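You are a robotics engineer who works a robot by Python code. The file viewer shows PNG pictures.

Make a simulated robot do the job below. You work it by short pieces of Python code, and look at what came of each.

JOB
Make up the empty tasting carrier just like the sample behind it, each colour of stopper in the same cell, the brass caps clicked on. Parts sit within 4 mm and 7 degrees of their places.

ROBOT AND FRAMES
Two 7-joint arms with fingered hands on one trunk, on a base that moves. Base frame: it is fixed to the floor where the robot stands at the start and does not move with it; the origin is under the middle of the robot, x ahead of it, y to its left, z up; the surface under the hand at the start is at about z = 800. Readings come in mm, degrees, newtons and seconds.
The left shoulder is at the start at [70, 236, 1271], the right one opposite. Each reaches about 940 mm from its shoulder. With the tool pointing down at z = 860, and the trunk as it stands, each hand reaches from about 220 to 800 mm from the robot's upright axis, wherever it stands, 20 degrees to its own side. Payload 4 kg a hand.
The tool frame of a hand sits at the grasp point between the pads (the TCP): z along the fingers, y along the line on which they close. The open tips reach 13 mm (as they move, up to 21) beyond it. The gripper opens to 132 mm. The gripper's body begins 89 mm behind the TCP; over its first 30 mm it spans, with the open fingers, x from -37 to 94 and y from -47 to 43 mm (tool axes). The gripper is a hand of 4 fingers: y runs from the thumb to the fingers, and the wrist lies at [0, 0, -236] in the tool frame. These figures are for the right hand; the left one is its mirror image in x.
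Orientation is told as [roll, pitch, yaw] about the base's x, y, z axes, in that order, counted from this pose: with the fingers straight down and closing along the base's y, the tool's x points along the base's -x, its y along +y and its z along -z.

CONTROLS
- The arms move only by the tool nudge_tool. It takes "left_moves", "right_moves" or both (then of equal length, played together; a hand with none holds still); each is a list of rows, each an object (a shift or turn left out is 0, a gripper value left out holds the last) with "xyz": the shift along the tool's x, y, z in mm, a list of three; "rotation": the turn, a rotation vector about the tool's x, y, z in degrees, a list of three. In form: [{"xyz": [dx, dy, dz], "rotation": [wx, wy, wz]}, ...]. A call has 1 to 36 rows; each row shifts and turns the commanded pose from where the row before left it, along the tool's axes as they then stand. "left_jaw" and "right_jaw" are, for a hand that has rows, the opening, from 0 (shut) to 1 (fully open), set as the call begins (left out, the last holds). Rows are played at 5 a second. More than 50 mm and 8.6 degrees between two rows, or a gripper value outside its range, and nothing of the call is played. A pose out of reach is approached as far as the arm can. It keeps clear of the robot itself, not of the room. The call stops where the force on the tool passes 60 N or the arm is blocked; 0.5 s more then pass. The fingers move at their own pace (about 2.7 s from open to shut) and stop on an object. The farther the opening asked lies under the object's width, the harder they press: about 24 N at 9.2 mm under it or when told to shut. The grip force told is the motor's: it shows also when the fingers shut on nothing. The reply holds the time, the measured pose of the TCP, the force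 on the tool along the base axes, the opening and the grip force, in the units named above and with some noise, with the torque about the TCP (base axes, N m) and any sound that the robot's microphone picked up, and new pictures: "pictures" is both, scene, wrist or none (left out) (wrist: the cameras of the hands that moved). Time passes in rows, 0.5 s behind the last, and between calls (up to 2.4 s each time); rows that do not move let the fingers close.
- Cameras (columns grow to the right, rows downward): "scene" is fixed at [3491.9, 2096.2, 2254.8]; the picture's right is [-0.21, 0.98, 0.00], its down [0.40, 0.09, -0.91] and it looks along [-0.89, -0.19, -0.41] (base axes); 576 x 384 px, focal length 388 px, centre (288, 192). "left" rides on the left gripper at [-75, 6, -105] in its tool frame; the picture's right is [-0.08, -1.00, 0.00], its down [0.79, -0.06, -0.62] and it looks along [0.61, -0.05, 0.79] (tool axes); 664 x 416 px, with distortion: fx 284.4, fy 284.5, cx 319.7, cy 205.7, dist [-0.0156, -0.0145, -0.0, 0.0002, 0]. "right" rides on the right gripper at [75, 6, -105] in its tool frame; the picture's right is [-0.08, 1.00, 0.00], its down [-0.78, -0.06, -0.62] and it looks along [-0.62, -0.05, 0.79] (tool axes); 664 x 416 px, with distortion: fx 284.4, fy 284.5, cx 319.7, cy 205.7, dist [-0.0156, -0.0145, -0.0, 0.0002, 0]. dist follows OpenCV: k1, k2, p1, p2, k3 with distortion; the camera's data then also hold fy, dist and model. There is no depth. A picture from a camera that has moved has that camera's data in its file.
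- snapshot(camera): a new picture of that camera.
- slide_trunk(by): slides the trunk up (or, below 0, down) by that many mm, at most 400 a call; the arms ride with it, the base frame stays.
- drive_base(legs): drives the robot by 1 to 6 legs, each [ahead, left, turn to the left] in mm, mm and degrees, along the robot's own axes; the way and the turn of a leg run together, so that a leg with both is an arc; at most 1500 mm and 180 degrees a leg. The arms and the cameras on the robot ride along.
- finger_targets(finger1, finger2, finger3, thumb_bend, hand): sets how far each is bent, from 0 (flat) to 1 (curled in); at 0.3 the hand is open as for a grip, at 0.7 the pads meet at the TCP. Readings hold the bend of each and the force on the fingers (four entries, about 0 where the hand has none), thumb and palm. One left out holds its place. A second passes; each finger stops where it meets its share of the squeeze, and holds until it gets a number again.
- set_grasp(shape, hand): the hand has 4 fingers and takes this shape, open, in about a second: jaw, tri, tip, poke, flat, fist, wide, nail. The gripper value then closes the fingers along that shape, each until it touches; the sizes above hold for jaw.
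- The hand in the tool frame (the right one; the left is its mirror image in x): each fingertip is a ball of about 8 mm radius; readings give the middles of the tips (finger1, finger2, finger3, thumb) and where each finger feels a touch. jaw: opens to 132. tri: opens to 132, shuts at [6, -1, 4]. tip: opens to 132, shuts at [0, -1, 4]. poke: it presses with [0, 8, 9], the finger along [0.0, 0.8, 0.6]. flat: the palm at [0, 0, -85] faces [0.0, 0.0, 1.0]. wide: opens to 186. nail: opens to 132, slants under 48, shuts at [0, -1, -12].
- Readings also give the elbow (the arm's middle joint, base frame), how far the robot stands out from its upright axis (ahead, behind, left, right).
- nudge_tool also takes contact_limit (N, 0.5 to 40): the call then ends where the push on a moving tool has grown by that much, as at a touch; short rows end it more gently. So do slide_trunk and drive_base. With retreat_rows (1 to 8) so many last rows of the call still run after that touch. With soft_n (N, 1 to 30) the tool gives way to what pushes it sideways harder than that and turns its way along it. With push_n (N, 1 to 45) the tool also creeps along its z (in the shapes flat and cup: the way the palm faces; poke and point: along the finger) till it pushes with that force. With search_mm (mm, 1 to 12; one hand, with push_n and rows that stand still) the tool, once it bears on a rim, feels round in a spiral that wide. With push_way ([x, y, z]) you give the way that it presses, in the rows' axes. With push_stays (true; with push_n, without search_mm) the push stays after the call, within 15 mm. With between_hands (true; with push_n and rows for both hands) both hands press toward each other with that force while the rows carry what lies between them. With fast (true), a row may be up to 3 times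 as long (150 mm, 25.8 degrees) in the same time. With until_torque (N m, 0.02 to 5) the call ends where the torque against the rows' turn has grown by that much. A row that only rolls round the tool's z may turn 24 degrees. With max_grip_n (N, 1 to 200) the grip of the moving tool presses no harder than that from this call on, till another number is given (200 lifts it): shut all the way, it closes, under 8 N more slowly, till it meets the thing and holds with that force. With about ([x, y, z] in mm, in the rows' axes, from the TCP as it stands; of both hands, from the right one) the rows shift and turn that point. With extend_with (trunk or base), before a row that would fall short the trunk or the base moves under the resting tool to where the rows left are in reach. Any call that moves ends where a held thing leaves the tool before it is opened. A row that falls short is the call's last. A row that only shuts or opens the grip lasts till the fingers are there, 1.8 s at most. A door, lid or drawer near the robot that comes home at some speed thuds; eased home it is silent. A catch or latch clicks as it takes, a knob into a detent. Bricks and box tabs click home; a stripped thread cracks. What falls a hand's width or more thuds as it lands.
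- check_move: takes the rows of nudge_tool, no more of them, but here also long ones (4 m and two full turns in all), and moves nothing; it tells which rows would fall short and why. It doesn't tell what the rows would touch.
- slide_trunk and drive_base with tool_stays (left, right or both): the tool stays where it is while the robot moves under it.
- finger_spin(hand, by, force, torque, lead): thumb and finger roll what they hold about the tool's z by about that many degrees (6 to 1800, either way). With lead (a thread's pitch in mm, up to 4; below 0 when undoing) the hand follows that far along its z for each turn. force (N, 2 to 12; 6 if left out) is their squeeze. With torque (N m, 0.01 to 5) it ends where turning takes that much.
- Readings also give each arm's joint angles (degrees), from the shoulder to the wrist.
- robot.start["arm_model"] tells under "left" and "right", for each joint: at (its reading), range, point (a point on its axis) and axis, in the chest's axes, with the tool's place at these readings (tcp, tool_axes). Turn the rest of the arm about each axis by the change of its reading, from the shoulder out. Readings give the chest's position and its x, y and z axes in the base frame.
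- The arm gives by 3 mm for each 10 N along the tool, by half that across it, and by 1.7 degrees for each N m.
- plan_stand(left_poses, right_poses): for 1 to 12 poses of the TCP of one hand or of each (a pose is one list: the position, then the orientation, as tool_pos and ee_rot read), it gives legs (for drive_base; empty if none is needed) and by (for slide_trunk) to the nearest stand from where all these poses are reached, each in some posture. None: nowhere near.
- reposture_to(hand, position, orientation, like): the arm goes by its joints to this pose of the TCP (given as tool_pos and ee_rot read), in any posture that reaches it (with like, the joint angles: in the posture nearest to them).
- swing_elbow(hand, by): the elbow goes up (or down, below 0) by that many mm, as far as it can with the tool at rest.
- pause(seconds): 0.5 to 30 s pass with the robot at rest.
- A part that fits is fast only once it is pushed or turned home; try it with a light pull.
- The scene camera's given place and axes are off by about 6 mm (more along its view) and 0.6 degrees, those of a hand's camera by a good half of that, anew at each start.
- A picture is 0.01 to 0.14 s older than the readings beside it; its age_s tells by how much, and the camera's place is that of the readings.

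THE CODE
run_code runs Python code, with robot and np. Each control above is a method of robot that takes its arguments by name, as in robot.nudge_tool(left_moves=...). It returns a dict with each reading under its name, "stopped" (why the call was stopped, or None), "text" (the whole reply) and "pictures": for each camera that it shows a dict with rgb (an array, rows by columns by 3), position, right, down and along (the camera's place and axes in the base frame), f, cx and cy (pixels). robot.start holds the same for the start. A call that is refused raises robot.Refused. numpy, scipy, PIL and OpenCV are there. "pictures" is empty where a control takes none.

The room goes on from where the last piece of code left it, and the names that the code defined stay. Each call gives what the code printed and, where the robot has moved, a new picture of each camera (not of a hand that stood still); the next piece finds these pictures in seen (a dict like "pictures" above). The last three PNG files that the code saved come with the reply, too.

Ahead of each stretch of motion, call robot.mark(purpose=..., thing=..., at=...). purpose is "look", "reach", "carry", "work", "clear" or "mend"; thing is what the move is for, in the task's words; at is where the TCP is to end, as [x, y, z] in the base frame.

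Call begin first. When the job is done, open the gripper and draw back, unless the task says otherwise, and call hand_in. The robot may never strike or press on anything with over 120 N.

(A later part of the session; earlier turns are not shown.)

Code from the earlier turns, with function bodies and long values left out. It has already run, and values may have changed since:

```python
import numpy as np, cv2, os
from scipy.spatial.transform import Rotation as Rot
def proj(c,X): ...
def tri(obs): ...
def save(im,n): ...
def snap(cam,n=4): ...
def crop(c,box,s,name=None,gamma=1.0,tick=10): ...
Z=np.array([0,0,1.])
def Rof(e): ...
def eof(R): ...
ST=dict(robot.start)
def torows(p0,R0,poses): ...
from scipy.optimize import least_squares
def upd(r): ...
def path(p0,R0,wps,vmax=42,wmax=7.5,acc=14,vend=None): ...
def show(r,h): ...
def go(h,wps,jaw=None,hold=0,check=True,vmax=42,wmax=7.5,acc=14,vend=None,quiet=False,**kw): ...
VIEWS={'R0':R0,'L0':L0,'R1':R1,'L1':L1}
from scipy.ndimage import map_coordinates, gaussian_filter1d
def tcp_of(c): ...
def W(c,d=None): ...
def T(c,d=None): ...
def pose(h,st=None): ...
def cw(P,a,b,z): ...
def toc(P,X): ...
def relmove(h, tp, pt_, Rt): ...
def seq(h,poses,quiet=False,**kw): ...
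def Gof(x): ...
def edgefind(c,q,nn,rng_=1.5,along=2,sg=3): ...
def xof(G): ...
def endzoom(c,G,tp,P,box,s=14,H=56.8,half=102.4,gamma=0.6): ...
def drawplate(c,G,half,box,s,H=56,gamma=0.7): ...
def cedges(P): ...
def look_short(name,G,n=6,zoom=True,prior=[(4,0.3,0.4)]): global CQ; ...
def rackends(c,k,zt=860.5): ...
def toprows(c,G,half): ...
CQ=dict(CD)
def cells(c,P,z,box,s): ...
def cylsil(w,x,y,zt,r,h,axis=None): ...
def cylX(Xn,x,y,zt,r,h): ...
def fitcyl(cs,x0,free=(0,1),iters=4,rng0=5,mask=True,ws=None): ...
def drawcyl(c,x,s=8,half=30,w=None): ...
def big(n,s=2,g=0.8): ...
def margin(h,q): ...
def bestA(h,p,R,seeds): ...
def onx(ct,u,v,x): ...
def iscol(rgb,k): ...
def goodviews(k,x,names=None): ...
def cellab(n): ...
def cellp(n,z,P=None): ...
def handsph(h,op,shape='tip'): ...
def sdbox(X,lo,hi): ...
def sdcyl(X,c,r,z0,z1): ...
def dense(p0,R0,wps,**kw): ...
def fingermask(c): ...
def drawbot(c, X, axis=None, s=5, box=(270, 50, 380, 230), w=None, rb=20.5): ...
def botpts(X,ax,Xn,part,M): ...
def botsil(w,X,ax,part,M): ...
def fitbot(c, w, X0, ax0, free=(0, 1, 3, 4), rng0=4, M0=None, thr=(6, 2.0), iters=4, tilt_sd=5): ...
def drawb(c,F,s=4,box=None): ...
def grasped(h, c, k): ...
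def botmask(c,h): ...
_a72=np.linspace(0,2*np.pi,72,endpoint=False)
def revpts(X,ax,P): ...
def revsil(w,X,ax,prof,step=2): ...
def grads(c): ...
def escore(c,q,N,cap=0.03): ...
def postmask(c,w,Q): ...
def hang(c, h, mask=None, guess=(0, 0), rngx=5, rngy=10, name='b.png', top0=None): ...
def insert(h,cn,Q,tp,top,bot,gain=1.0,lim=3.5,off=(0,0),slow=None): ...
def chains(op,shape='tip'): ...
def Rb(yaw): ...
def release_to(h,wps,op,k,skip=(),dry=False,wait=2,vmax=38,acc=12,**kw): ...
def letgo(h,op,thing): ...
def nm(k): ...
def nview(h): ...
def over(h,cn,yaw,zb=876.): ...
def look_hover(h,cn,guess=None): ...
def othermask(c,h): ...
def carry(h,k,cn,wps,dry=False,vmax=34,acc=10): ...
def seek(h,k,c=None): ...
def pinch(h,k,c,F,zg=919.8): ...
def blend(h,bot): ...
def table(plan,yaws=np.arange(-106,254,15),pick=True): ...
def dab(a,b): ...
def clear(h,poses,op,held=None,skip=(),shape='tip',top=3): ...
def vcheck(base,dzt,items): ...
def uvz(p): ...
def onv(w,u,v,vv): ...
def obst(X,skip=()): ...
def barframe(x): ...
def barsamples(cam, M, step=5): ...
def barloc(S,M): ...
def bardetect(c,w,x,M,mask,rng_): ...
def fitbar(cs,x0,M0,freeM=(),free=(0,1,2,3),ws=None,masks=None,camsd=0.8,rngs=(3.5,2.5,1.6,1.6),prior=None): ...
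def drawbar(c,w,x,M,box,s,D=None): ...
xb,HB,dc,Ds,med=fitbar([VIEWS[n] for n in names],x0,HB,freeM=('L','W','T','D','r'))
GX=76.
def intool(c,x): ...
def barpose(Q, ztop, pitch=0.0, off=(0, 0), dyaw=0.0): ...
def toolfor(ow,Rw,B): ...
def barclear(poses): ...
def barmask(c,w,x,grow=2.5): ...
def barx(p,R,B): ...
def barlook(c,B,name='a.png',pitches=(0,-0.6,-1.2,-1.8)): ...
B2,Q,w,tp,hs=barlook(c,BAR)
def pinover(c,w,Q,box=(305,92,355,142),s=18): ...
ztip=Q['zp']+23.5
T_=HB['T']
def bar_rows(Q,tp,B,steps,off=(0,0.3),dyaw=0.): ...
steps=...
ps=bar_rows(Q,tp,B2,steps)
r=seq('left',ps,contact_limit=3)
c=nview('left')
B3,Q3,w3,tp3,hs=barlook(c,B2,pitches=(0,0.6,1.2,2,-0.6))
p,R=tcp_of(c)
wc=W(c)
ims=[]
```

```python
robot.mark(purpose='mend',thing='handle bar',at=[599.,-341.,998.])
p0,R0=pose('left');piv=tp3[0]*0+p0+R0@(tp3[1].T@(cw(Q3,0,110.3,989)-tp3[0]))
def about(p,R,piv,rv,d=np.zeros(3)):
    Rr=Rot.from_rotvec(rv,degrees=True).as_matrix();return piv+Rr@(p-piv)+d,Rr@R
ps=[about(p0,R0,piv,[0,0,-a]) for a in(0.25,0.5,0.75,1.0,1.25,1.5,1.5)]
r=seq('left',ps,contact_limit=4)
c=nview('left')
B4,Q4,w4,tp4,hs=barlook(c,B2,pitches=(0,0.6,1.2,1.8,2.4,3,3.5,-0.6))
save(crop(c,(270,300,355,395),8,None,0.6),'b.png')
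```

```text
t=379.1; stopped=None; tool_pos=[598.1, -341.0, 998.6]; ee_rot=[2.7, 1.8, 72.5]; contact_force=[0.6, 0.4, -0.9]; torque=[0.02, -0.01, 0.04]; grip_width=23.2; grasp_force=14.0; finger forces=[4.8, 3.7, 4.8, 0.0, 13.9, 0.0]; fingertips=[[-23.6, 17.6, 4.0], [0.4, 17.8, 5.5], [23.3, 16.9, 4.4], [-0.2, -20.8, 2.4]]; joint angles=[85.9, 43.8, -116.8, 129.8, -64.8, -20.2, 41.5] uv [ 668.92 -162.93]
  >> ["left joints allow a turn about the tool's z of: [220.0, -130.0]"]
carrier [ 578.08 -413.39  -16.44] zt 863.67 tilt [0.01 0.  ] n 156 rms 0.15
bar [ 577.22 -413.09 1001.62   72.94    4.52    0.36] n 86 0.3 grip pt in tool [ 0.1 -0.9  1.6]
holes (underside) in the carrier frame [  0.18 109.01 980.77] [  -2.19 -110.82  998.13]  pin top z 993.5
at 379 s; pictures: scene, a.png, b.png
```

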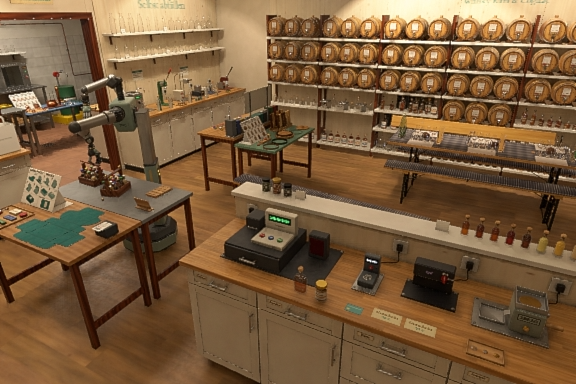

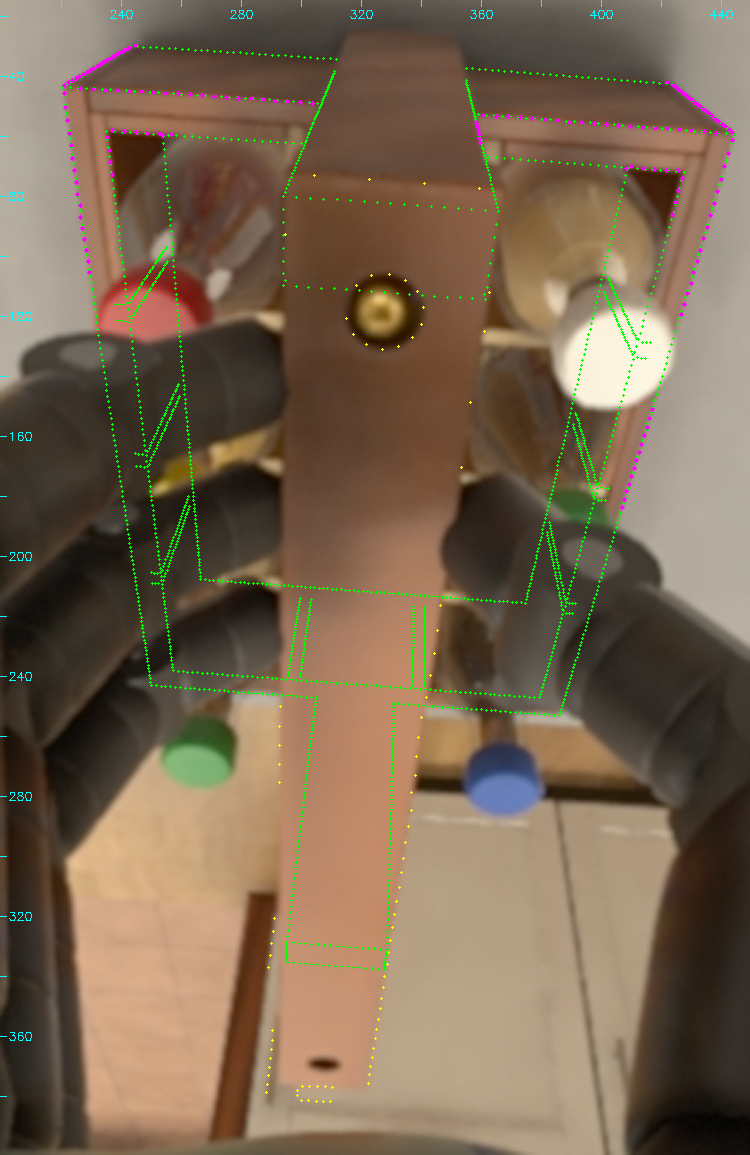

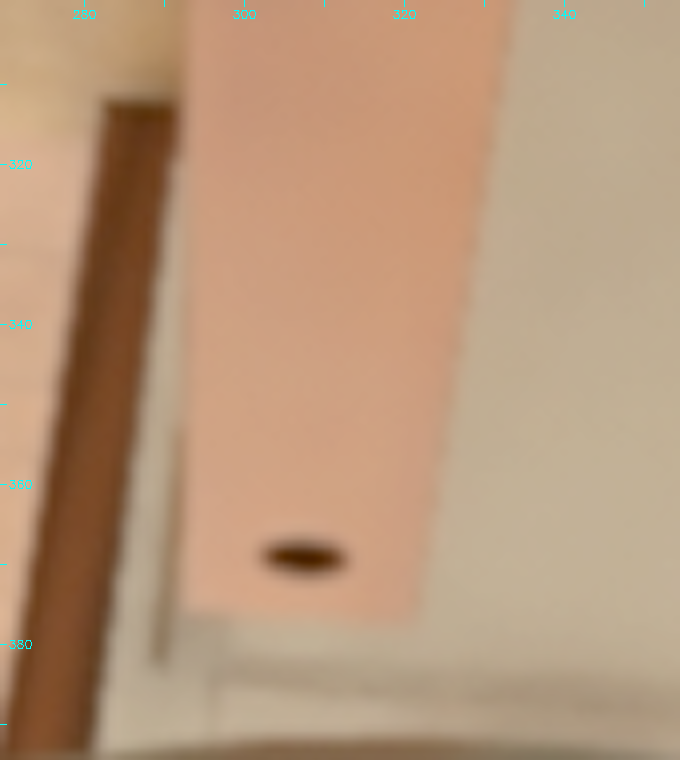

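```python
def farhole(c):
    L=gaussian_filter1d(gaussian_filter1d(c['rgb'].astype(float).mean(2),2,axis=1),0.7,axis=0);sub=L[345:386,297:316];i,j=np.unravel_index(sub.argmin(),sub.shape);i+=345;j+=297
    P=c['rgb'][i-4:i+5,j-8:j+9].astype(float).mean(2);wg=np.maximum(np.percentile(P,70)-P-8,0);yy,xx=np.mgrid[i-4:i+5,j-8:j+9]
    return np.array([(wg*xx).sum(),(wg*yy).sum()])/wg.sum()
def barinit(c,B):
    q=farhole(c);ct=T(c);g=B['o']+B['R']@[GX,0,0]
    def mk(v):
        Rr=B['R']@Rot.from_euler('ZY',v,degrees=True).as_matrix();return dict(o=g-Rr@[GX,0,0],R=Rr)
    f=least_squares(lambda v:proj(ct,mk(v)['o']+mk(v)['R']@[-HB['D'],0,0])-q,[0,0.]);print('far hole',q.round(1),'turn',f.x.round(2));return mk(f.x)
B4,Q4,w4,tp4,hs=barlook(c,barinit(c,B2),pitches=(0,))
zs=hs[0][2];pit=np.degrees((hs[1][2]-hs[0][2])/220.5);print(pit)
steps=[(zs,pit*0.6),(zs-0.5,pit*0.25),(zs-1.5,0)]+[(z,0) for z in np.arange(zs-3.5,Q4['zp']-2.6,-2.)]
ps=bar_rows(Q4,tp4,B4,steps,off=(-0.1,0),dyaw=-0.1);print(ps[-1][0],eof(ps[-1][1]))
robot.mark(purpose='carry',thing='handle bar',at=[float(ps[-1][0][0]),float(ps[-1][0][1]),983.])
r=seq('left',ps,contact_limit=4)
c=nview('left');B5,Q5,w5,tp5,hs=barlook(c,barinit(c,B4),pitches=(0,));print(Q5['zp'])
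save(big(c),'b.png')
```

```text
far hole [307.6 369.3] turn [1.44 1.57]
carrier [ 578.1  -413.39  -16.44] zt 863.67 tilt [ 0.01 -0.  ] n 155 rms 0.15
bar [ 577.77 -413.05  998.21   73.28    2.12    0.42] n 107 0.22 grip pt in tool [-0.3 -1.   1.8]
holes (underside) in the carrier frame [  0.04 109.99 981.94] [  -1.05 -110.39  990.07]  pin top z 993.5
2.112082570476919
[ 598.5  -340.49  982.52] [ 2.34 -0.28 72.61]
t=381.7; stopped=stopped in row 9 (left hand): the force on the tool changed by as much as was asked; the commanded pose now lies on the row's line, as far along as the tool got; tool_pos=[598.7, -340.7, 985.1]; ee_rot=[2.0, -0.1, 72.6]; contact_force=[-0.1, 0.2, -0.7]; torque=[0.06, 0.02, 0.01]; grip_width=23.2; grasp_force=13.8; finger forces=[4.7, 4.0, 5.2, 0.1, 13.9, 0.0]; fingertips=[[-23.6, 17.6, 4.0], [0.4, 17.8, 5.5], [23.3, 16.9, 4.4], [-0.2, -20.8, 2.4]]; joint angles=[84.5, 41.3, -117.2, 127.1, -65.5, -20.1, 42.1] uv [ 669.42 -162.48]
  >> ["left joints allow a turn about the tool's z of: [220.0, -130.0]", "stopped in row 9 (left hand): the force on the tool changed by as much as was asked; the commanded pose now lies on the row's line, as far along as the tool got"]
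far hole [307.  370.8] turn [-0.19  0.38]
carrier [ 577.33 -413.34  -16.37] zt 863.47 tilt [-0.  0.] n 145 rms 0.28
bar [ 576.8  -413.86  982.37   73.26    0.47   -0.16] n 91 0.2 grip pt in tool [-0.1 -1.1  2.3]
holes (underside) in the carrier frame [  0.38 109.49 969.28] [  -1.05 -111.03  971.11]  pin top z 993.3
969.8350788395604
at 382 s; pictures: scene, left, a.png, b.png
```

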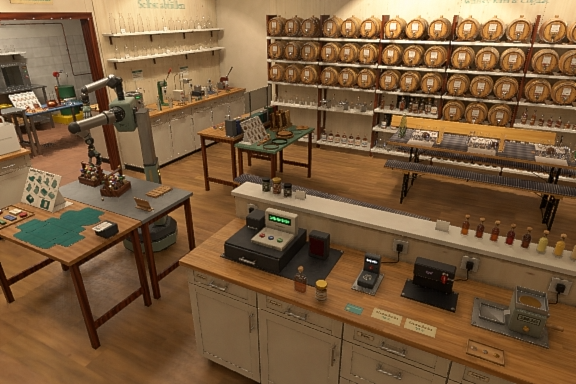

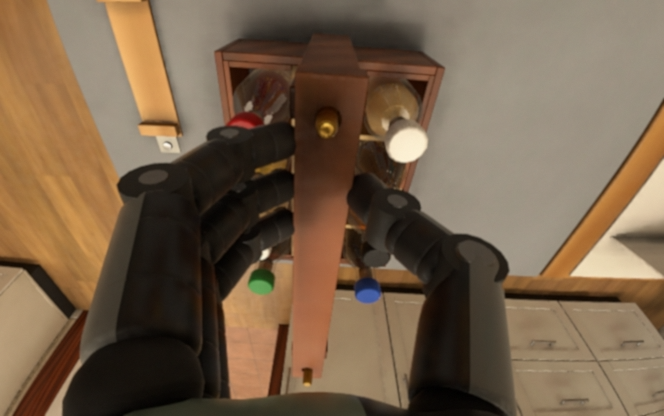

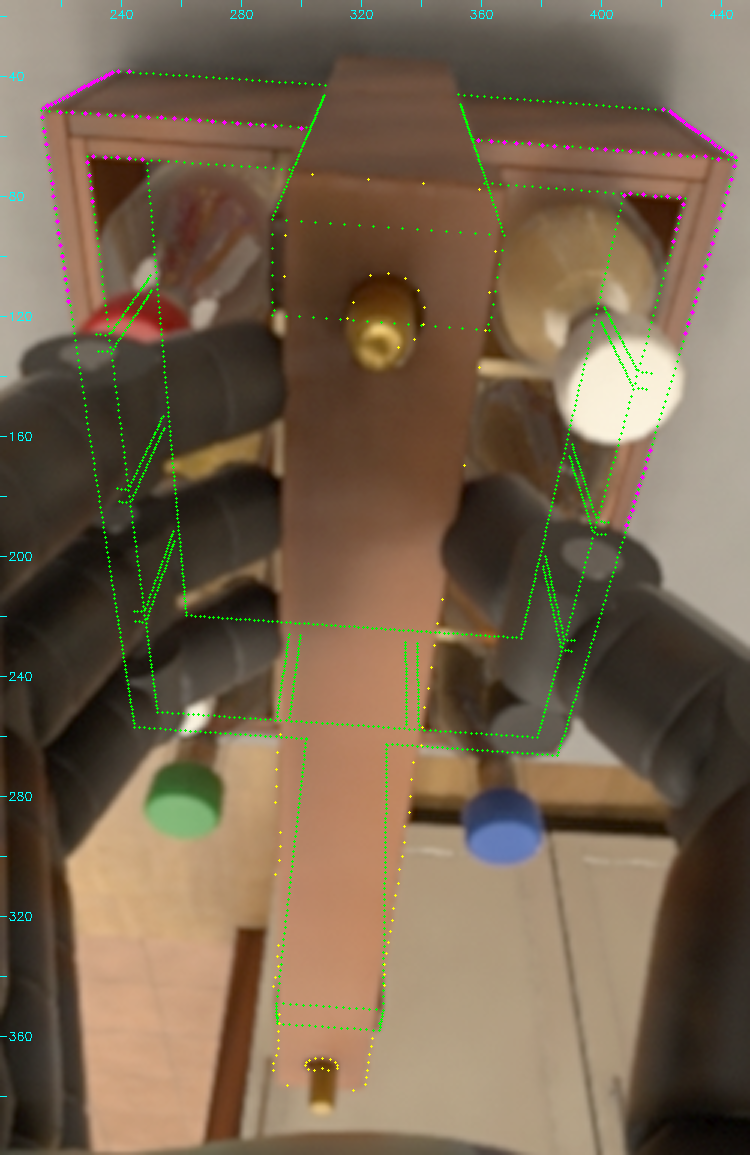

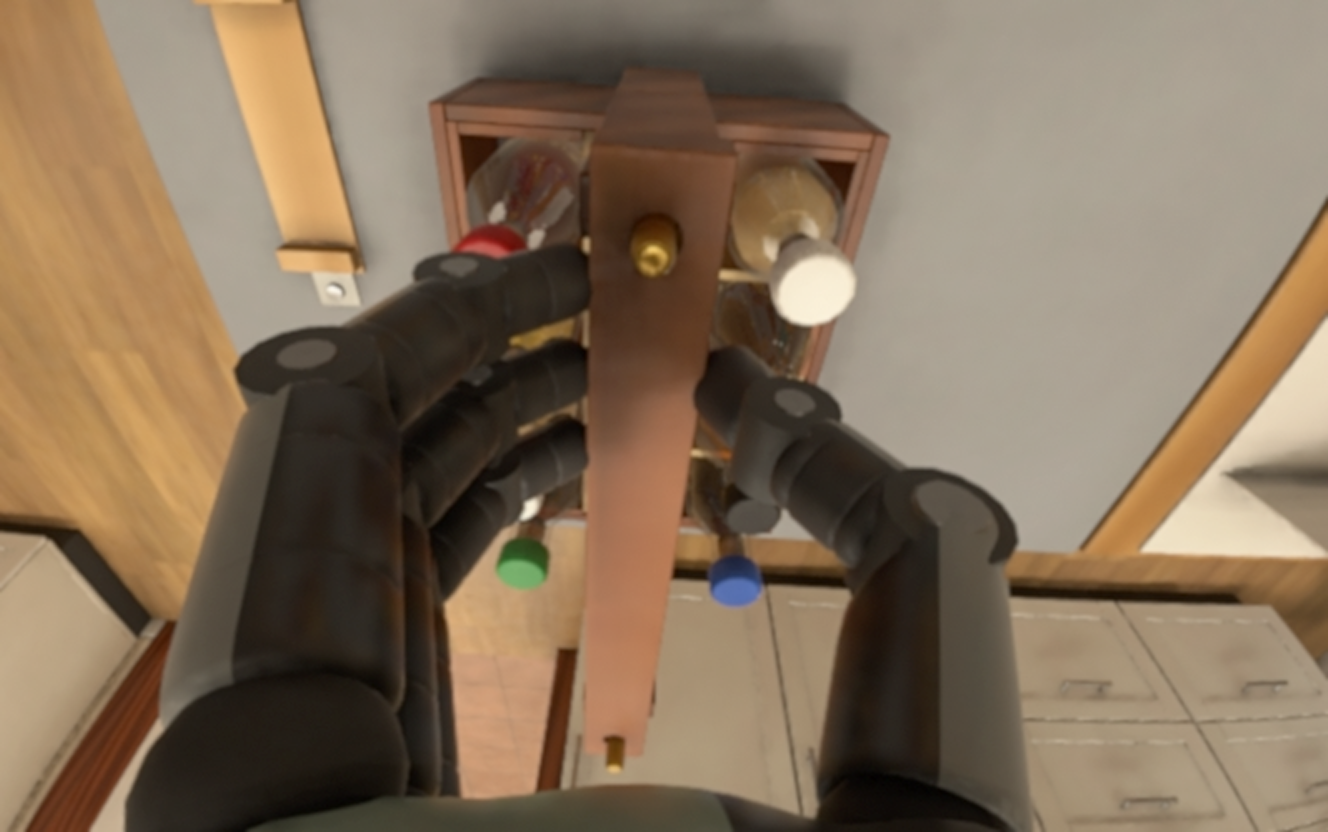

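```python
def capprof(v): return [(0,v[3]),((v[1]-v[2])*0.55,(v[0]+v[3])/2+0.45),(v[1]-v[2],v[0]),(v[1],v[0])]   # r, H, straight height, top r
def fitrev(cs,X0,v0,free=(0,1),ws=None,masks=None,prof=capprof,ax0=Z,camsd=0,rngs=(5,3,2,1.6),thr=4,prior=None):
    # x: top centre(3), tilt(2), shape
    ws=ws or [W(c) for c in cs];x=np.r_[X0,0,0,v0].astype(float);free=list(free);n=len(cs);dc=np.zeros((n,3));masks=masks or [fingermask(c) for c in cs]
    def axis(x): return ax0+np.r_[x[3],x[4],0]
    for rg_ in rngs:
        Ms=[];pf=np.array(prof(x[5:]))
        for c,w,m,d in zip(cs,ws,masks,dc):
            P,N=revsil(w,x[:3]-d,axis(x),[tuple(e) for e in pf],1.5);q=proj(w,revpts(x[:3]-d,axis(x),P));L=[]
            for pp,nn,qq in zip(P,N,q):
                if not(4<qq[0]<659 and 4<qq[1]<411) or m[int(qq[1]),int(qq[0])]: continue
                k,st=edgefind(c,qq,nn,rg_,1)
                if k is not None and st>thr: L.append((np.interp(pp[2],pf[:,0],np.arange(len(pf))),np.arctan2(pp[1],pp[0]),*(qq+k*nn),*nn))
            Ms.append(np.array(L))
        def res(v):
            xx=x.copy();xx[free]=v[:len(free)];d=v[len(free):].reshape(n,3) if camsd else dc;pf=np.array(prof(xx[5:]));out=[]
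            for w,M,dd in zip(ws,Ms,d):
                if not len(M): continue
                dz=np.interp(M[:,0],np.arange(len(pf)),pf[:,0]);rr=np.interp(M[:,0],np.arange(len(pf)),pf[:,1])
                out.append(((proj(w,revpts(xx[:3]-dd,axis(xx),np.c_[rr*np.cos(M[:,1]),rr*np.sin(M[:,1]),dz]))-M[:,2:4])*M[:,4:6]).sum(1)/0.4)
            if camsd: out.append(d.ravel()/camsd*2)
            if prior is not None: out.append((xx[:5]-prior[0])/prior[1]*2)
            return np.concatenate(out)
        f=least_squares(res,np.r_[x[free],dc.ravel() if camsd else []],loss='soft_l1');x[free]=f.x[:len(free)]
        if camsd: dc=f.x[len(free):].reshape(n,3)
    return x,dc,Ms,round(float(np.median(abs(f.fun))*0.4),2)
def drawrev(c,w,x,M=None,prof=capprof,ax0=Z,half=24,s=8,im=None,box=None):
    ax=ax0+np.r_[x[3],x[4],0];pf=prof(x[5:]);q=proj(w,x[:3]-ax*pf[-1][0]/2).astype(int)
    box=box or (q[0]-half,q[1]-half,q[0]+half,q[1]+half);im=crop(c,box,s,None,0.7) if im is None else im
    P,N=revsil(w,x[:3],ax,pf,1.5)
    for e in proj(w,revpts(x[:3],ax,np.r_[P,[(pf[0][1]*np.cos(a),pf[0][1]*np.sin(a),0) for a in _a72[::4]]])): cv2.circle(im,tuple(((e-box[:2]+.5)*s).astype(int).tolist()),1,(0,255,255),-1)
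    if M is not None:
        for e in M[:,2:4]: cv2.circle(im,tuple(((e-box[:2]+.5)*s).astype(int).tolist()),1,(255,0,255),-1)
    return im
X1,e=tri([(W(VIEWS['L57']),213,118.5),(W(VIEWS['L90']),499,87.5),(W(VIEWS['L91']),608,162),(W(VIEWS['L56']),245,86.5)]);print(X1,e)
X2,e=tri([(W(VIEWS['L80']),205.5,155.5),(W(VIEWS['L83']),105,193.5),(W(VIEWS['L2']),499.5,200.5)]);print(X2,e)
ns=['L56','L57','L58','L64','L90','L91','L92'];cs=[VIEWS[n] for n in ns]
xc1,dc,Ms,med=fitrev(cs,X1,[8,21,14,5],free=(0,1,2,5,6,7,8),camsd=0.8);print(xc1.round(2),[len(M) for M in Ms],med)
ims=[drawrev(cs[i],W(cs[i]),np.r_[xc1[:3]-dc[i],xc1[3:]],Ms[i],half=36,s=6) for i in(1,4,5)]
ns=['L80','L81','L83','L2','L82'];cs=[VIEWS[n] for n in ns]
xc2,dc,Ms,med=fitrev(cs,X2,xc1[5:],free=(0,1,2),camsd=0.8);print(xc2.round(2),[len(M) for M in Ms],med)
save(np.hstack(ims),'a.png')
```

```text
[ 578.29 -224.26  817.68] [[-0.9, 1.5], [0.6, -3.0], [-2.0, 2.8], [1.1, -0.5]]
[917.28 -80.51 817.96] [[0.3, -0.8], [0.3, 1.0], [0.3, -0.2]]
[ 577.42 -223.44  819.22    0.      0.      8.73   20.55   14.98    4.78] [66, 79, 78, 91, 82, 123, 122] 0.13
[917.88 -79.99 818.01   0.     0.     8.73  20.55  14.98   4.78] [82, 88, 55, 86, 50] 0.09
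at 382 s; pictures: a.png
```

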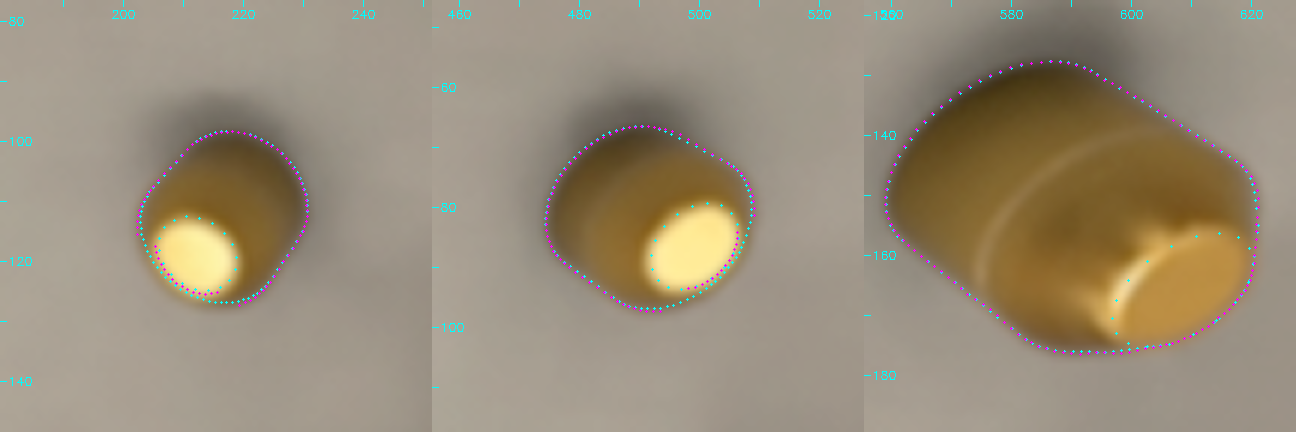

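```python
CAPV=np.array([8.73,20.5,15.,4.8]);CAP={1:np.array([577.5,-223.5,818.4]),2:np.array([917.9,-80.,818.4])}
_hs=handsph
def handsph(h,op,shape='tip'):
    S=_hs(h,op,shape).tolist()
    for z in(-125,-150,-175,-200,-230):
        for a in np.linspace(0,2*np.pi,16,endpoint=False): S.append([42*np.cos(a),42*np.sin(a),z,10])
    for z in(-118,-135):
        for x in(-84,-64):
            for y in(-30,0,30): S.append([x,y,z,10])
    return np.array(S)
_ob2=obst
def obst(X,skip=()):
    o=_ob2(X,skip);o['Cbar']=sdbox(toc(CQ,X),(-13,-126,969),(13,126,982))
    oo,Rm=barframe(xb);o['rest']=sdbox((X-oo)@Rm,(-68,-21,-27),(68,21,-12))
    return {k:v for k,v in o.items() if k not in skip}
def Rc(yaw): return Rof([2.7,0,yaw])
for k in(1,2):
    for y in (range(44,150,10) if k==1 else range(-46,130,15)):
        print(k,y,clear('left',[(np.r_[CAP[k][:2],z],Rc(y)) for z in(814,840,870,900,940)],34,skip=('table',),top=3))
```

```text
1 44 [((6.3, 0), 'hand', 'Sbot'), ((10.4, 0), 'hand', 'Cbar'), ((15.5, 2), 'hand', 'Cpost+1')]
1 54 [((6.3, 0), 'hand', 'Sbot'), ((9.3, 2), 'hand', 'Cbar'), ((16.1, 0), 'hand', 'Cpost+1')]
1 64 [((3.3, 0), 'hand', 'Sbot'), ((12.1, 0), 'hand', 'Cbar'), ((19.7, 0), 'hand', 'Cpost+1')]
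1 74 [((-2.7, 0), 'hand', 'Sbot'), ((11.1, 0), 'hand', 'rest'), ((14.2, 0), 'hand', 'Cbar')]
1 84 [((5.4, 0), 'hand', 'Sbot'), ((10.0, 0), 'hand', 'rest'), ((14.5, 0), 'hand', 'Cbar')]
1 94 [((14.9, 0), 'hand', 'rest'), ((17.3, 0), 'hand', 'Cbar'), ((19.5, 0), 'hand', 'Sbot')]
1 104 [((8.9, 0), 'hand', 'rest'), ((12.6, 0), 'hand', 'Cbox'), ((16.8, 1), 'hand', 'Cbar')]
1 114 [((2.7, 0), 'hand', 'Cbox'), ((11.6, 0), 'hand', 'rest'), ((18.9, 1), 'hand', 'Cbar')]
1 124 [((-9.0, 0), 'hand', 'Cbox'), ((14.7, 1), 'hand', 'r2'), ((14.8, 0), 'hand', 'Sbox')]
1 134 [((-18.1, 0), 'hand', 'Cbox'), ((0.6, 0), 'hand', 'r2'), ((10.1, 0), 'hand', 'Sbox')]
1 144 [((-28.7, 0), 'hand', 'Cbox'), ((-14.6, 0), 'hand', 'r2'), ((9.8, 0), 'hand', 'Sbox')]
2 -46 [((4.6, 2), 'hand', 'Sbar'), ((12.9, 0), 'hand', 'Spost-1'), ((29.3, 0), 'hand', 'Sbox')]
2 -31 [((8.2, 0), 'hand', 'Sbar'), ((15.8, 0), 'hand', 'Spost-1'), ((39.1, 0), 'hand', 'Sbox')]
2 -16 [((10.5, 1), 'hand', 'Sbar'), ((18.1, 0), 'hand', 'Spost-1'), ((46.9, 0), 'hand', 'Sbot')]
2 -1 [((11.0, 1), 'hand', 'Sbar'), ((19.5, 0), 'hand', 'Spost-1'), ((48.5, 0), 'hand', 'Sbot')]
2 14 [((13.1, 1), 'hand', 'Sbar'), ((21.1, 1), 'hand', 'Spost-1'), ((30.1, 0), 'hand', 'Sbox')]
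2 29 [((7.2, 1), 'hand', 'Sbox'), ((11.1, 3), 'hand', 'Sbar'), ((18.3, 3), 'hand', 'Spost-1')]
2 44 [((-11.4, 1), 'hand', 'Sbox'), ((-1.9, 4), 'hand', 'Sbar'), ((2.0, 3), 'hand', 'Spost-1')]
2 59 [((-24.3, 0), 'hand', 'Sbox'), ((-15.0, 4), 'hand', 'Sbar'), ((-13.0, 3), 'hand', 'Spost-1')]
2 74 [((-30.7, 0), 'hand', 'Sbox'), ((-15.8, 3), 'hand', 'Spost-1'), ((-14.7, 4), 'hand', 'Sbar')]
2 89 [((-30.1, 0), 'hand', 'Sbox'), ((-10.1, 3), 'hand', 'Sbot'), ((-8.4, 4), 'hand', 'Spost-1')]
2 104 [((-31.2, 0), 'hand', 'Sbox'), ((-16.1, 0), 'hand', 'Spost-1'), ((-15.5, 4), 'hand', 'Sbar')]
2 119 [((-28.7, 0), 'hand', 'Sbox'), ((-8.7, 0), 'hand', 'Sbot'), ((-6.7, 0), 'hand', 'Spost-1')]
at 382 s; pictures: none, as the robot has not moved
```

```python
sc=snap('scene',6);q=proj(sc,np.array([599,-341,1120.])).astype(int);print(q,np.linalg.norm(np.array(sc['position'])-[599,-341,1120])/388)
save(crop(sc,(q[0]-30,q[1]-35,q[0]+30,q[1]+35),14,None,0.6),'a.png')
save(np.vstack([big('R3',1.5),big(snap('right',2),1.5)]),'b.png')
```

```text
[ 90 153] 10.178482555574131
at 382 s; pictures: a.png, b.png
```

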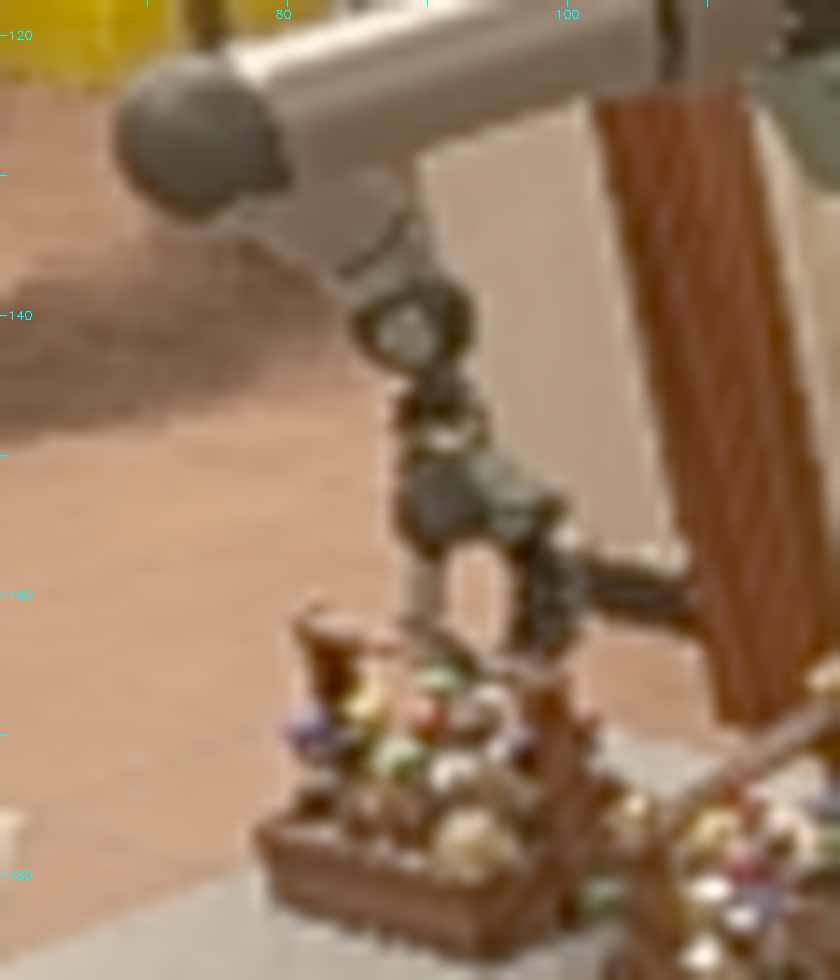

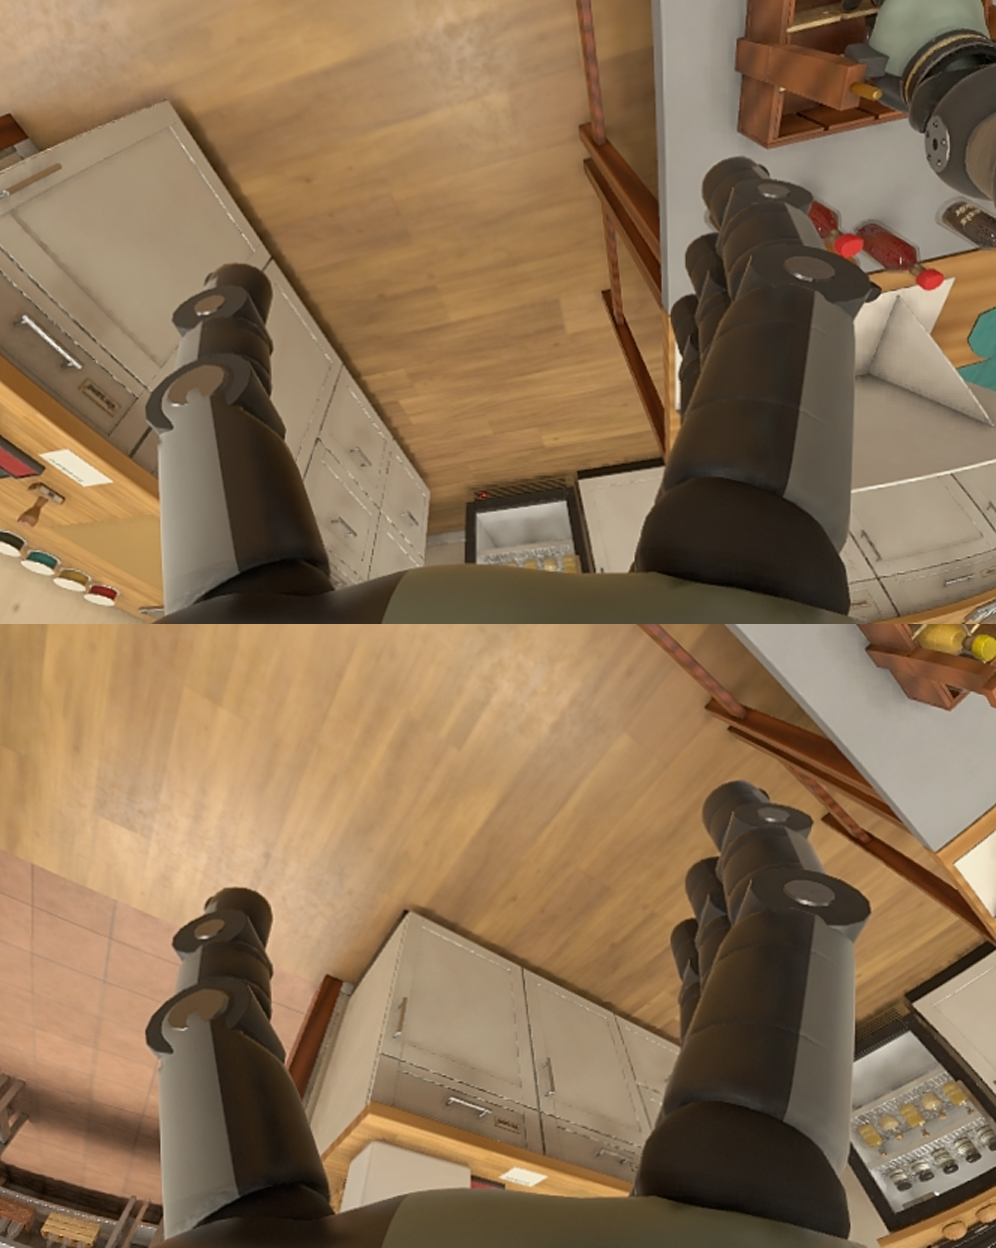

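```python
def handsph(h,op,shape='tip'):
    S=_hs(h,op,shape).tolist()
    for z,rr in((-125,38),(-145,32),(-170,28),(-195,28),(-215,36),(-236,38)):
        for a in np.linspace(0,2*np.pi,16,endpoint=False): S.append([rr*np.cos(a),rr*np.sin(a),z,10])
    for z in(-118,-135):
        for x in(-84,-64):
            for y in(-25,0,25): S.append([x,y,z,10])
    return np.array(S)
robot.mark(purpose='clear',thing='handle bar',at=[599.,-341.,985.])
r=upd(robot.set_grasp(shape='tip',hand='left'));show(r,'left')
c=nview('left');save(big(c),'a.png')
B6,Q6,w6,tp6,hs=barlook(c,B5,name='b.png',pitches=(0,-0.4))
p0,R0=pose('left');g=CAP[1]
wps=[(cw(CQ,-8,80,1018),Rc(76)),(cw(CQ,-62,112,1016),Rc(84)),(cw(CQ,-92,150,950),Rc(92)),(cw(CQ,-66,174,890),Rc(95)),(np.r_[g[:2],850],Rc(95))]
ds=dense(p0,R0,wps);print(len(ds),clear('left',ds[:8],132),clear('left',ds[8:16],90),clear('left',ds[16:],40))
ps=path(p0,R0,wps,26,7.5,9)+[(np.r_[g[:2],814],Rc(95))];print(len(ps),robot.check_move(left_moves=torows(p0,R0,ps))['text'])
```

```text
t=382.6; stopped=None; tool_pos=[597.8, -342.4, 985.4]; ee_rot=[2.1, -0.1, 72.6]; contact_force=[0.2, 0.1, -0.2]; torque=[-0.02, 0.04, 0.02]; grip_width=132.0; grasp_force=0.1; finger forces=[0.0, 0.0, 0.1, 0.0, 0.0, 0.0]; fingertips=[[-22.9, 99.9, -9.5], [-0.6, 71.1, 5.5], [23.7, 94.0, -5.9], [0.1, -70.8, 5.8]]; joint angles=[84.5, 41.2, -117.2, 127.2, -65.5, -20.1, 42.2] uv [ 669.02 -164.36]
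carrier [ 577.41 -413.21  -16.4 ] zt 863.33 tilt [ 0.01 -0.02] n 174 rms 0.28
bar [ 576.13 -413.57  982.3    73.6     0.52   -0.24] n 113 0.3 grip pt in tool [-0.6 -0.4  2.7]
holes (underside) in the carrier frame [ -1.05 109.48 969.1 ] [  -1.03 -111.04  971.04]  pin top z 993.2
25 [((13.9, 7), 'hand', 'Cpost+1'), ((18.1, 7), 'hand', 'Cbar'), ((52.8, 0), 'hand', 'w1')] [((12.6, 1), 'hand', 'Cbar'), ((14.0, 0), 'hand', 'Cpost+1'), ((70.1, 5), 'hand', 'r2')] [((20.9, 8), 'hand', 'Cbar'), ((25.5, 8), 'hand', 'Spost+1'), ((26.0, 8), 'hand', 'Sbot')]
15 every row is in reach
left fingertips at the last pose, as now bent (base frame): [[478.0, -208.0, 828.0], [508.0, -228.0, 812.0], [488.0, -253.0, 825.0], [650.0, -216.0, 805.0]]
at 383 s; pictures: scene, left, a.png, b.png
```

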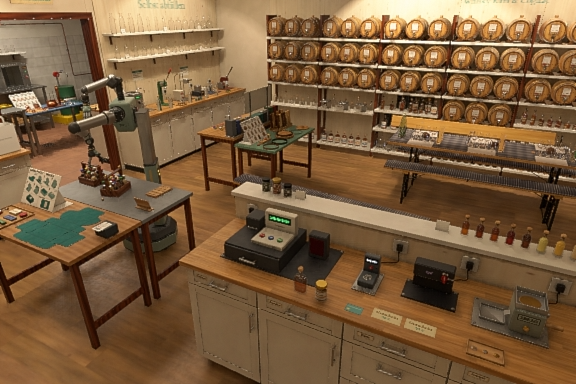

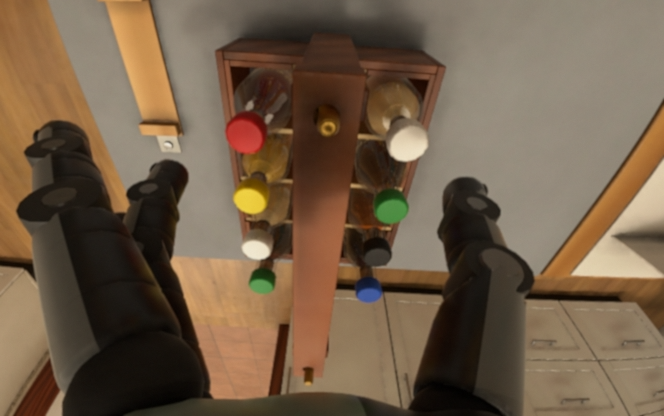

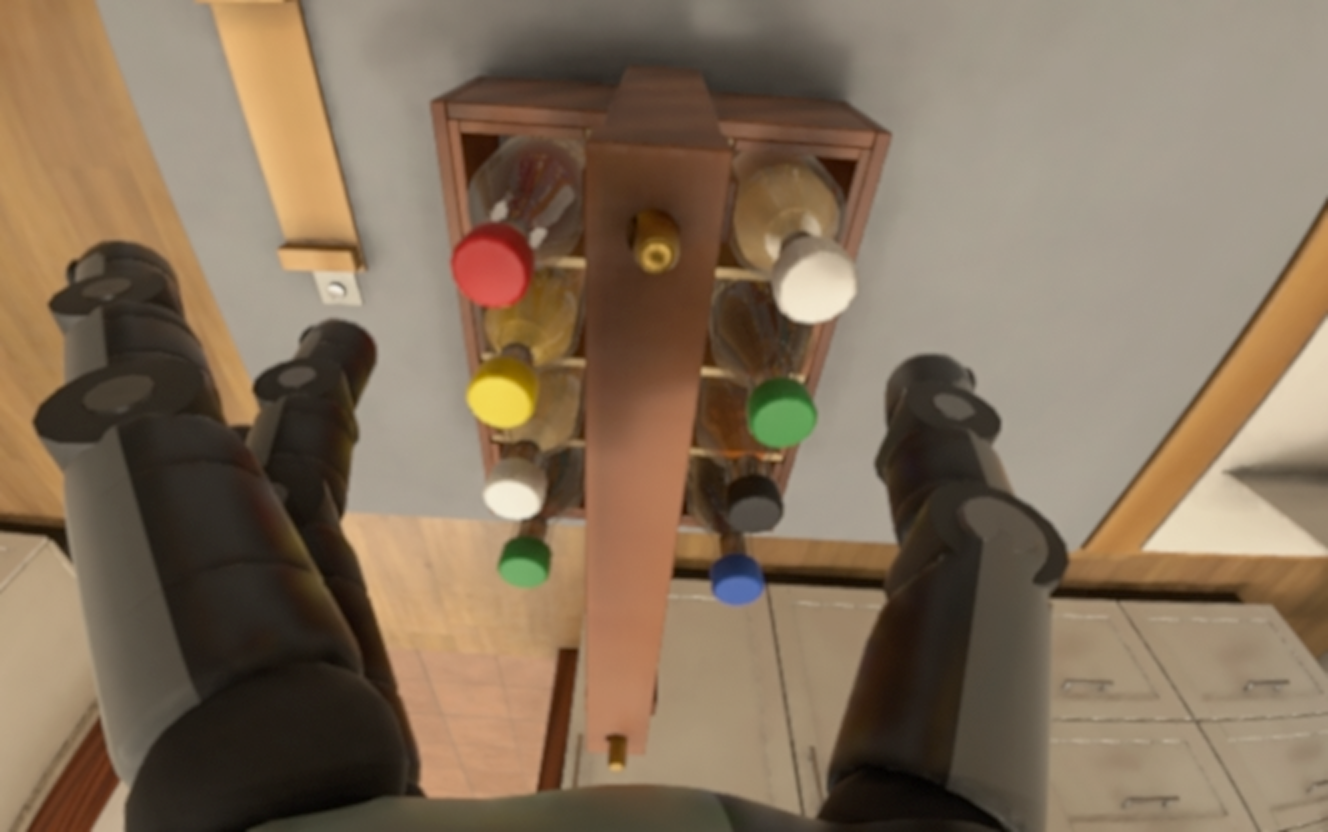

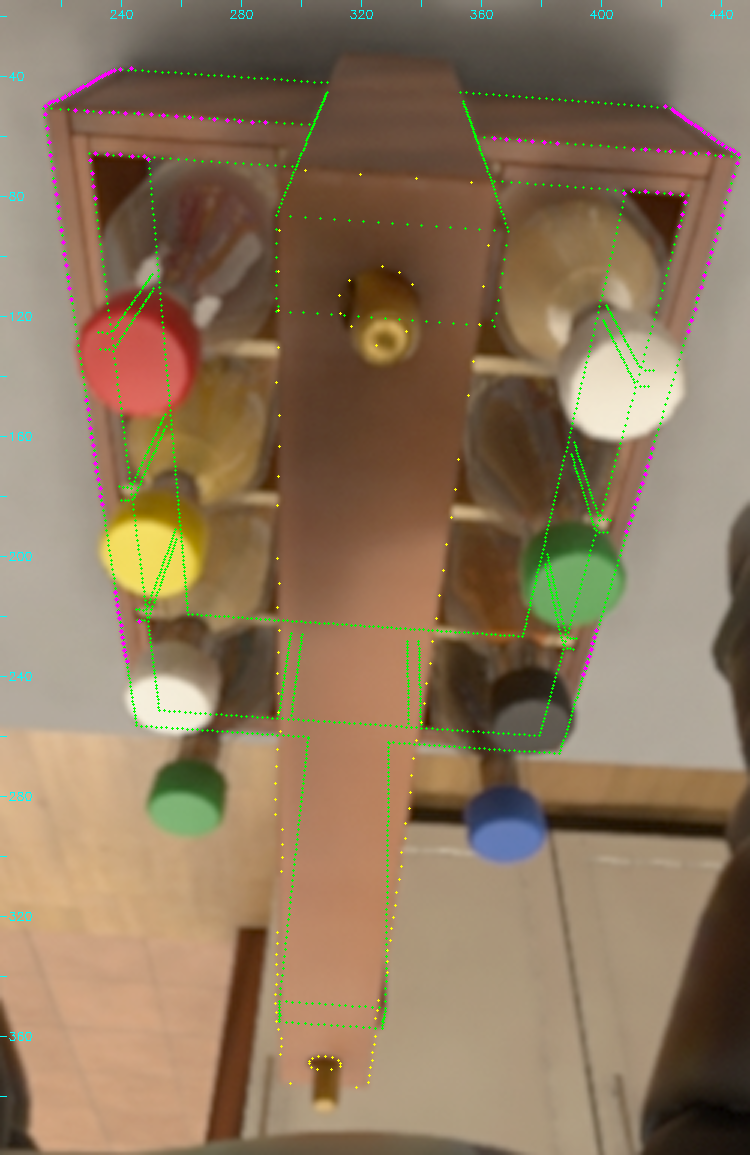

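```python
wps=[(cw(CQ,-6,78,1020),Rc(76)),(cw(CQ,-64,106,1026),Rc(84)),(cw(CQ,-98,148,960),Rc(92)),(cw(CQ,-70,174,890),Rc(95)),(np.r_[g[:2],845],Rc(95)),(np.r_[g[:2],820.5],Rc(95))]
ds=dense(p0,R0,wps);print(len(ds),clear('left',ds[:9],132),clear('left',ds[9:17],95),clear('left',ds[17:],45))
robot.mark(purpose='reach',thing='brass cap',at=[*[float(x) for x in g[:2]],814.])
r=go('left',wps,jaw=36/132,vmax=26,acc=8)
def seekcap(k):
    c=nview('left');p,R=tcp_of(c);w=W(c)
    x,_,Ms,med=fitrev([c],CAP[k],CAPV,free=(0,1),rngs=(10,6,3,2))
    x2,_,Ms,med2=fitrev([c],x[:3],CAPV,free=(0,1,2),rngs=(3,2,1.6))
    print(c['name'],x[:3].round(2),med,x2[:3].round(2),med2,len(Ms[0]),'tcp',p.round(1),ST['left_tool_pos'],'in tool',(R.T@(x[:3]-p)).round(1),(R.T@(x2[:3]-p)).round(1))
    save(np.hstack([big(c,1.5),drawrev(c,w,x2,Ms[0],half=39,s=8)]),'a.png');return c,x,x2
c,x,x2=seekcap(1)
```

```text
29 [((18.6, 8), 'hand', 'Cpost+1'), ((27.0, 8), 'hand', 'Cbar'), ((52.9, 0), 'hand', 'w1')] [((18.1, 2), 'hand', 'Cbar'), ((21.0, 0), 'hand', 'Cpost+1'), ((72.4, 5), 'hand', 'r2')] [((8.6, 11), 'hand', 'table'), ((20.5, 11), 'hand', 'rest'), ((20.8, 11), 'hand', 'Sbot')]
t=386.3; stopped=None; tool_pos=[578.3, -220.5, 821.8]; ee_rot=[2.9, -0.3, 94.8]; contact_force=[0.2, -0.5, -0.1]; torque=[0.01, 0.01, 0.01]; grip_width=36.4; grasp_force=0.0; finger forces=[0.0, 0.0, 0.0, 0.0, 0.0, 0.1]; fingertips=[[-22.8, 97.7, -7.8], [0.1, 24.9, 4.4], [23.7, 102.7, -11.8], [0.0, -27.7, 3.7]]; joint angles=[56.5, 45.4, -124.9, 116.1, -37.6, -42.2, 38.1] uv [616.68 -52.56]
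  >> ["left joints allow a turn about the tool's z of: [220.0, -150.0]"]
  rows 16 err [0.8 3.  1.3]
L98 [ 578.93 -226.13  818.4 ] 0.17 [ 578.92 -225.91  818.81] 0.13 90 tcp [ 579.3 -224.5  819.9] [578.3, -220.5, 821.8] in tool [1.6 0.5 1.6] [1.4 0.5 1.2]
at 386 s; pictures: scene, left, a.png
```

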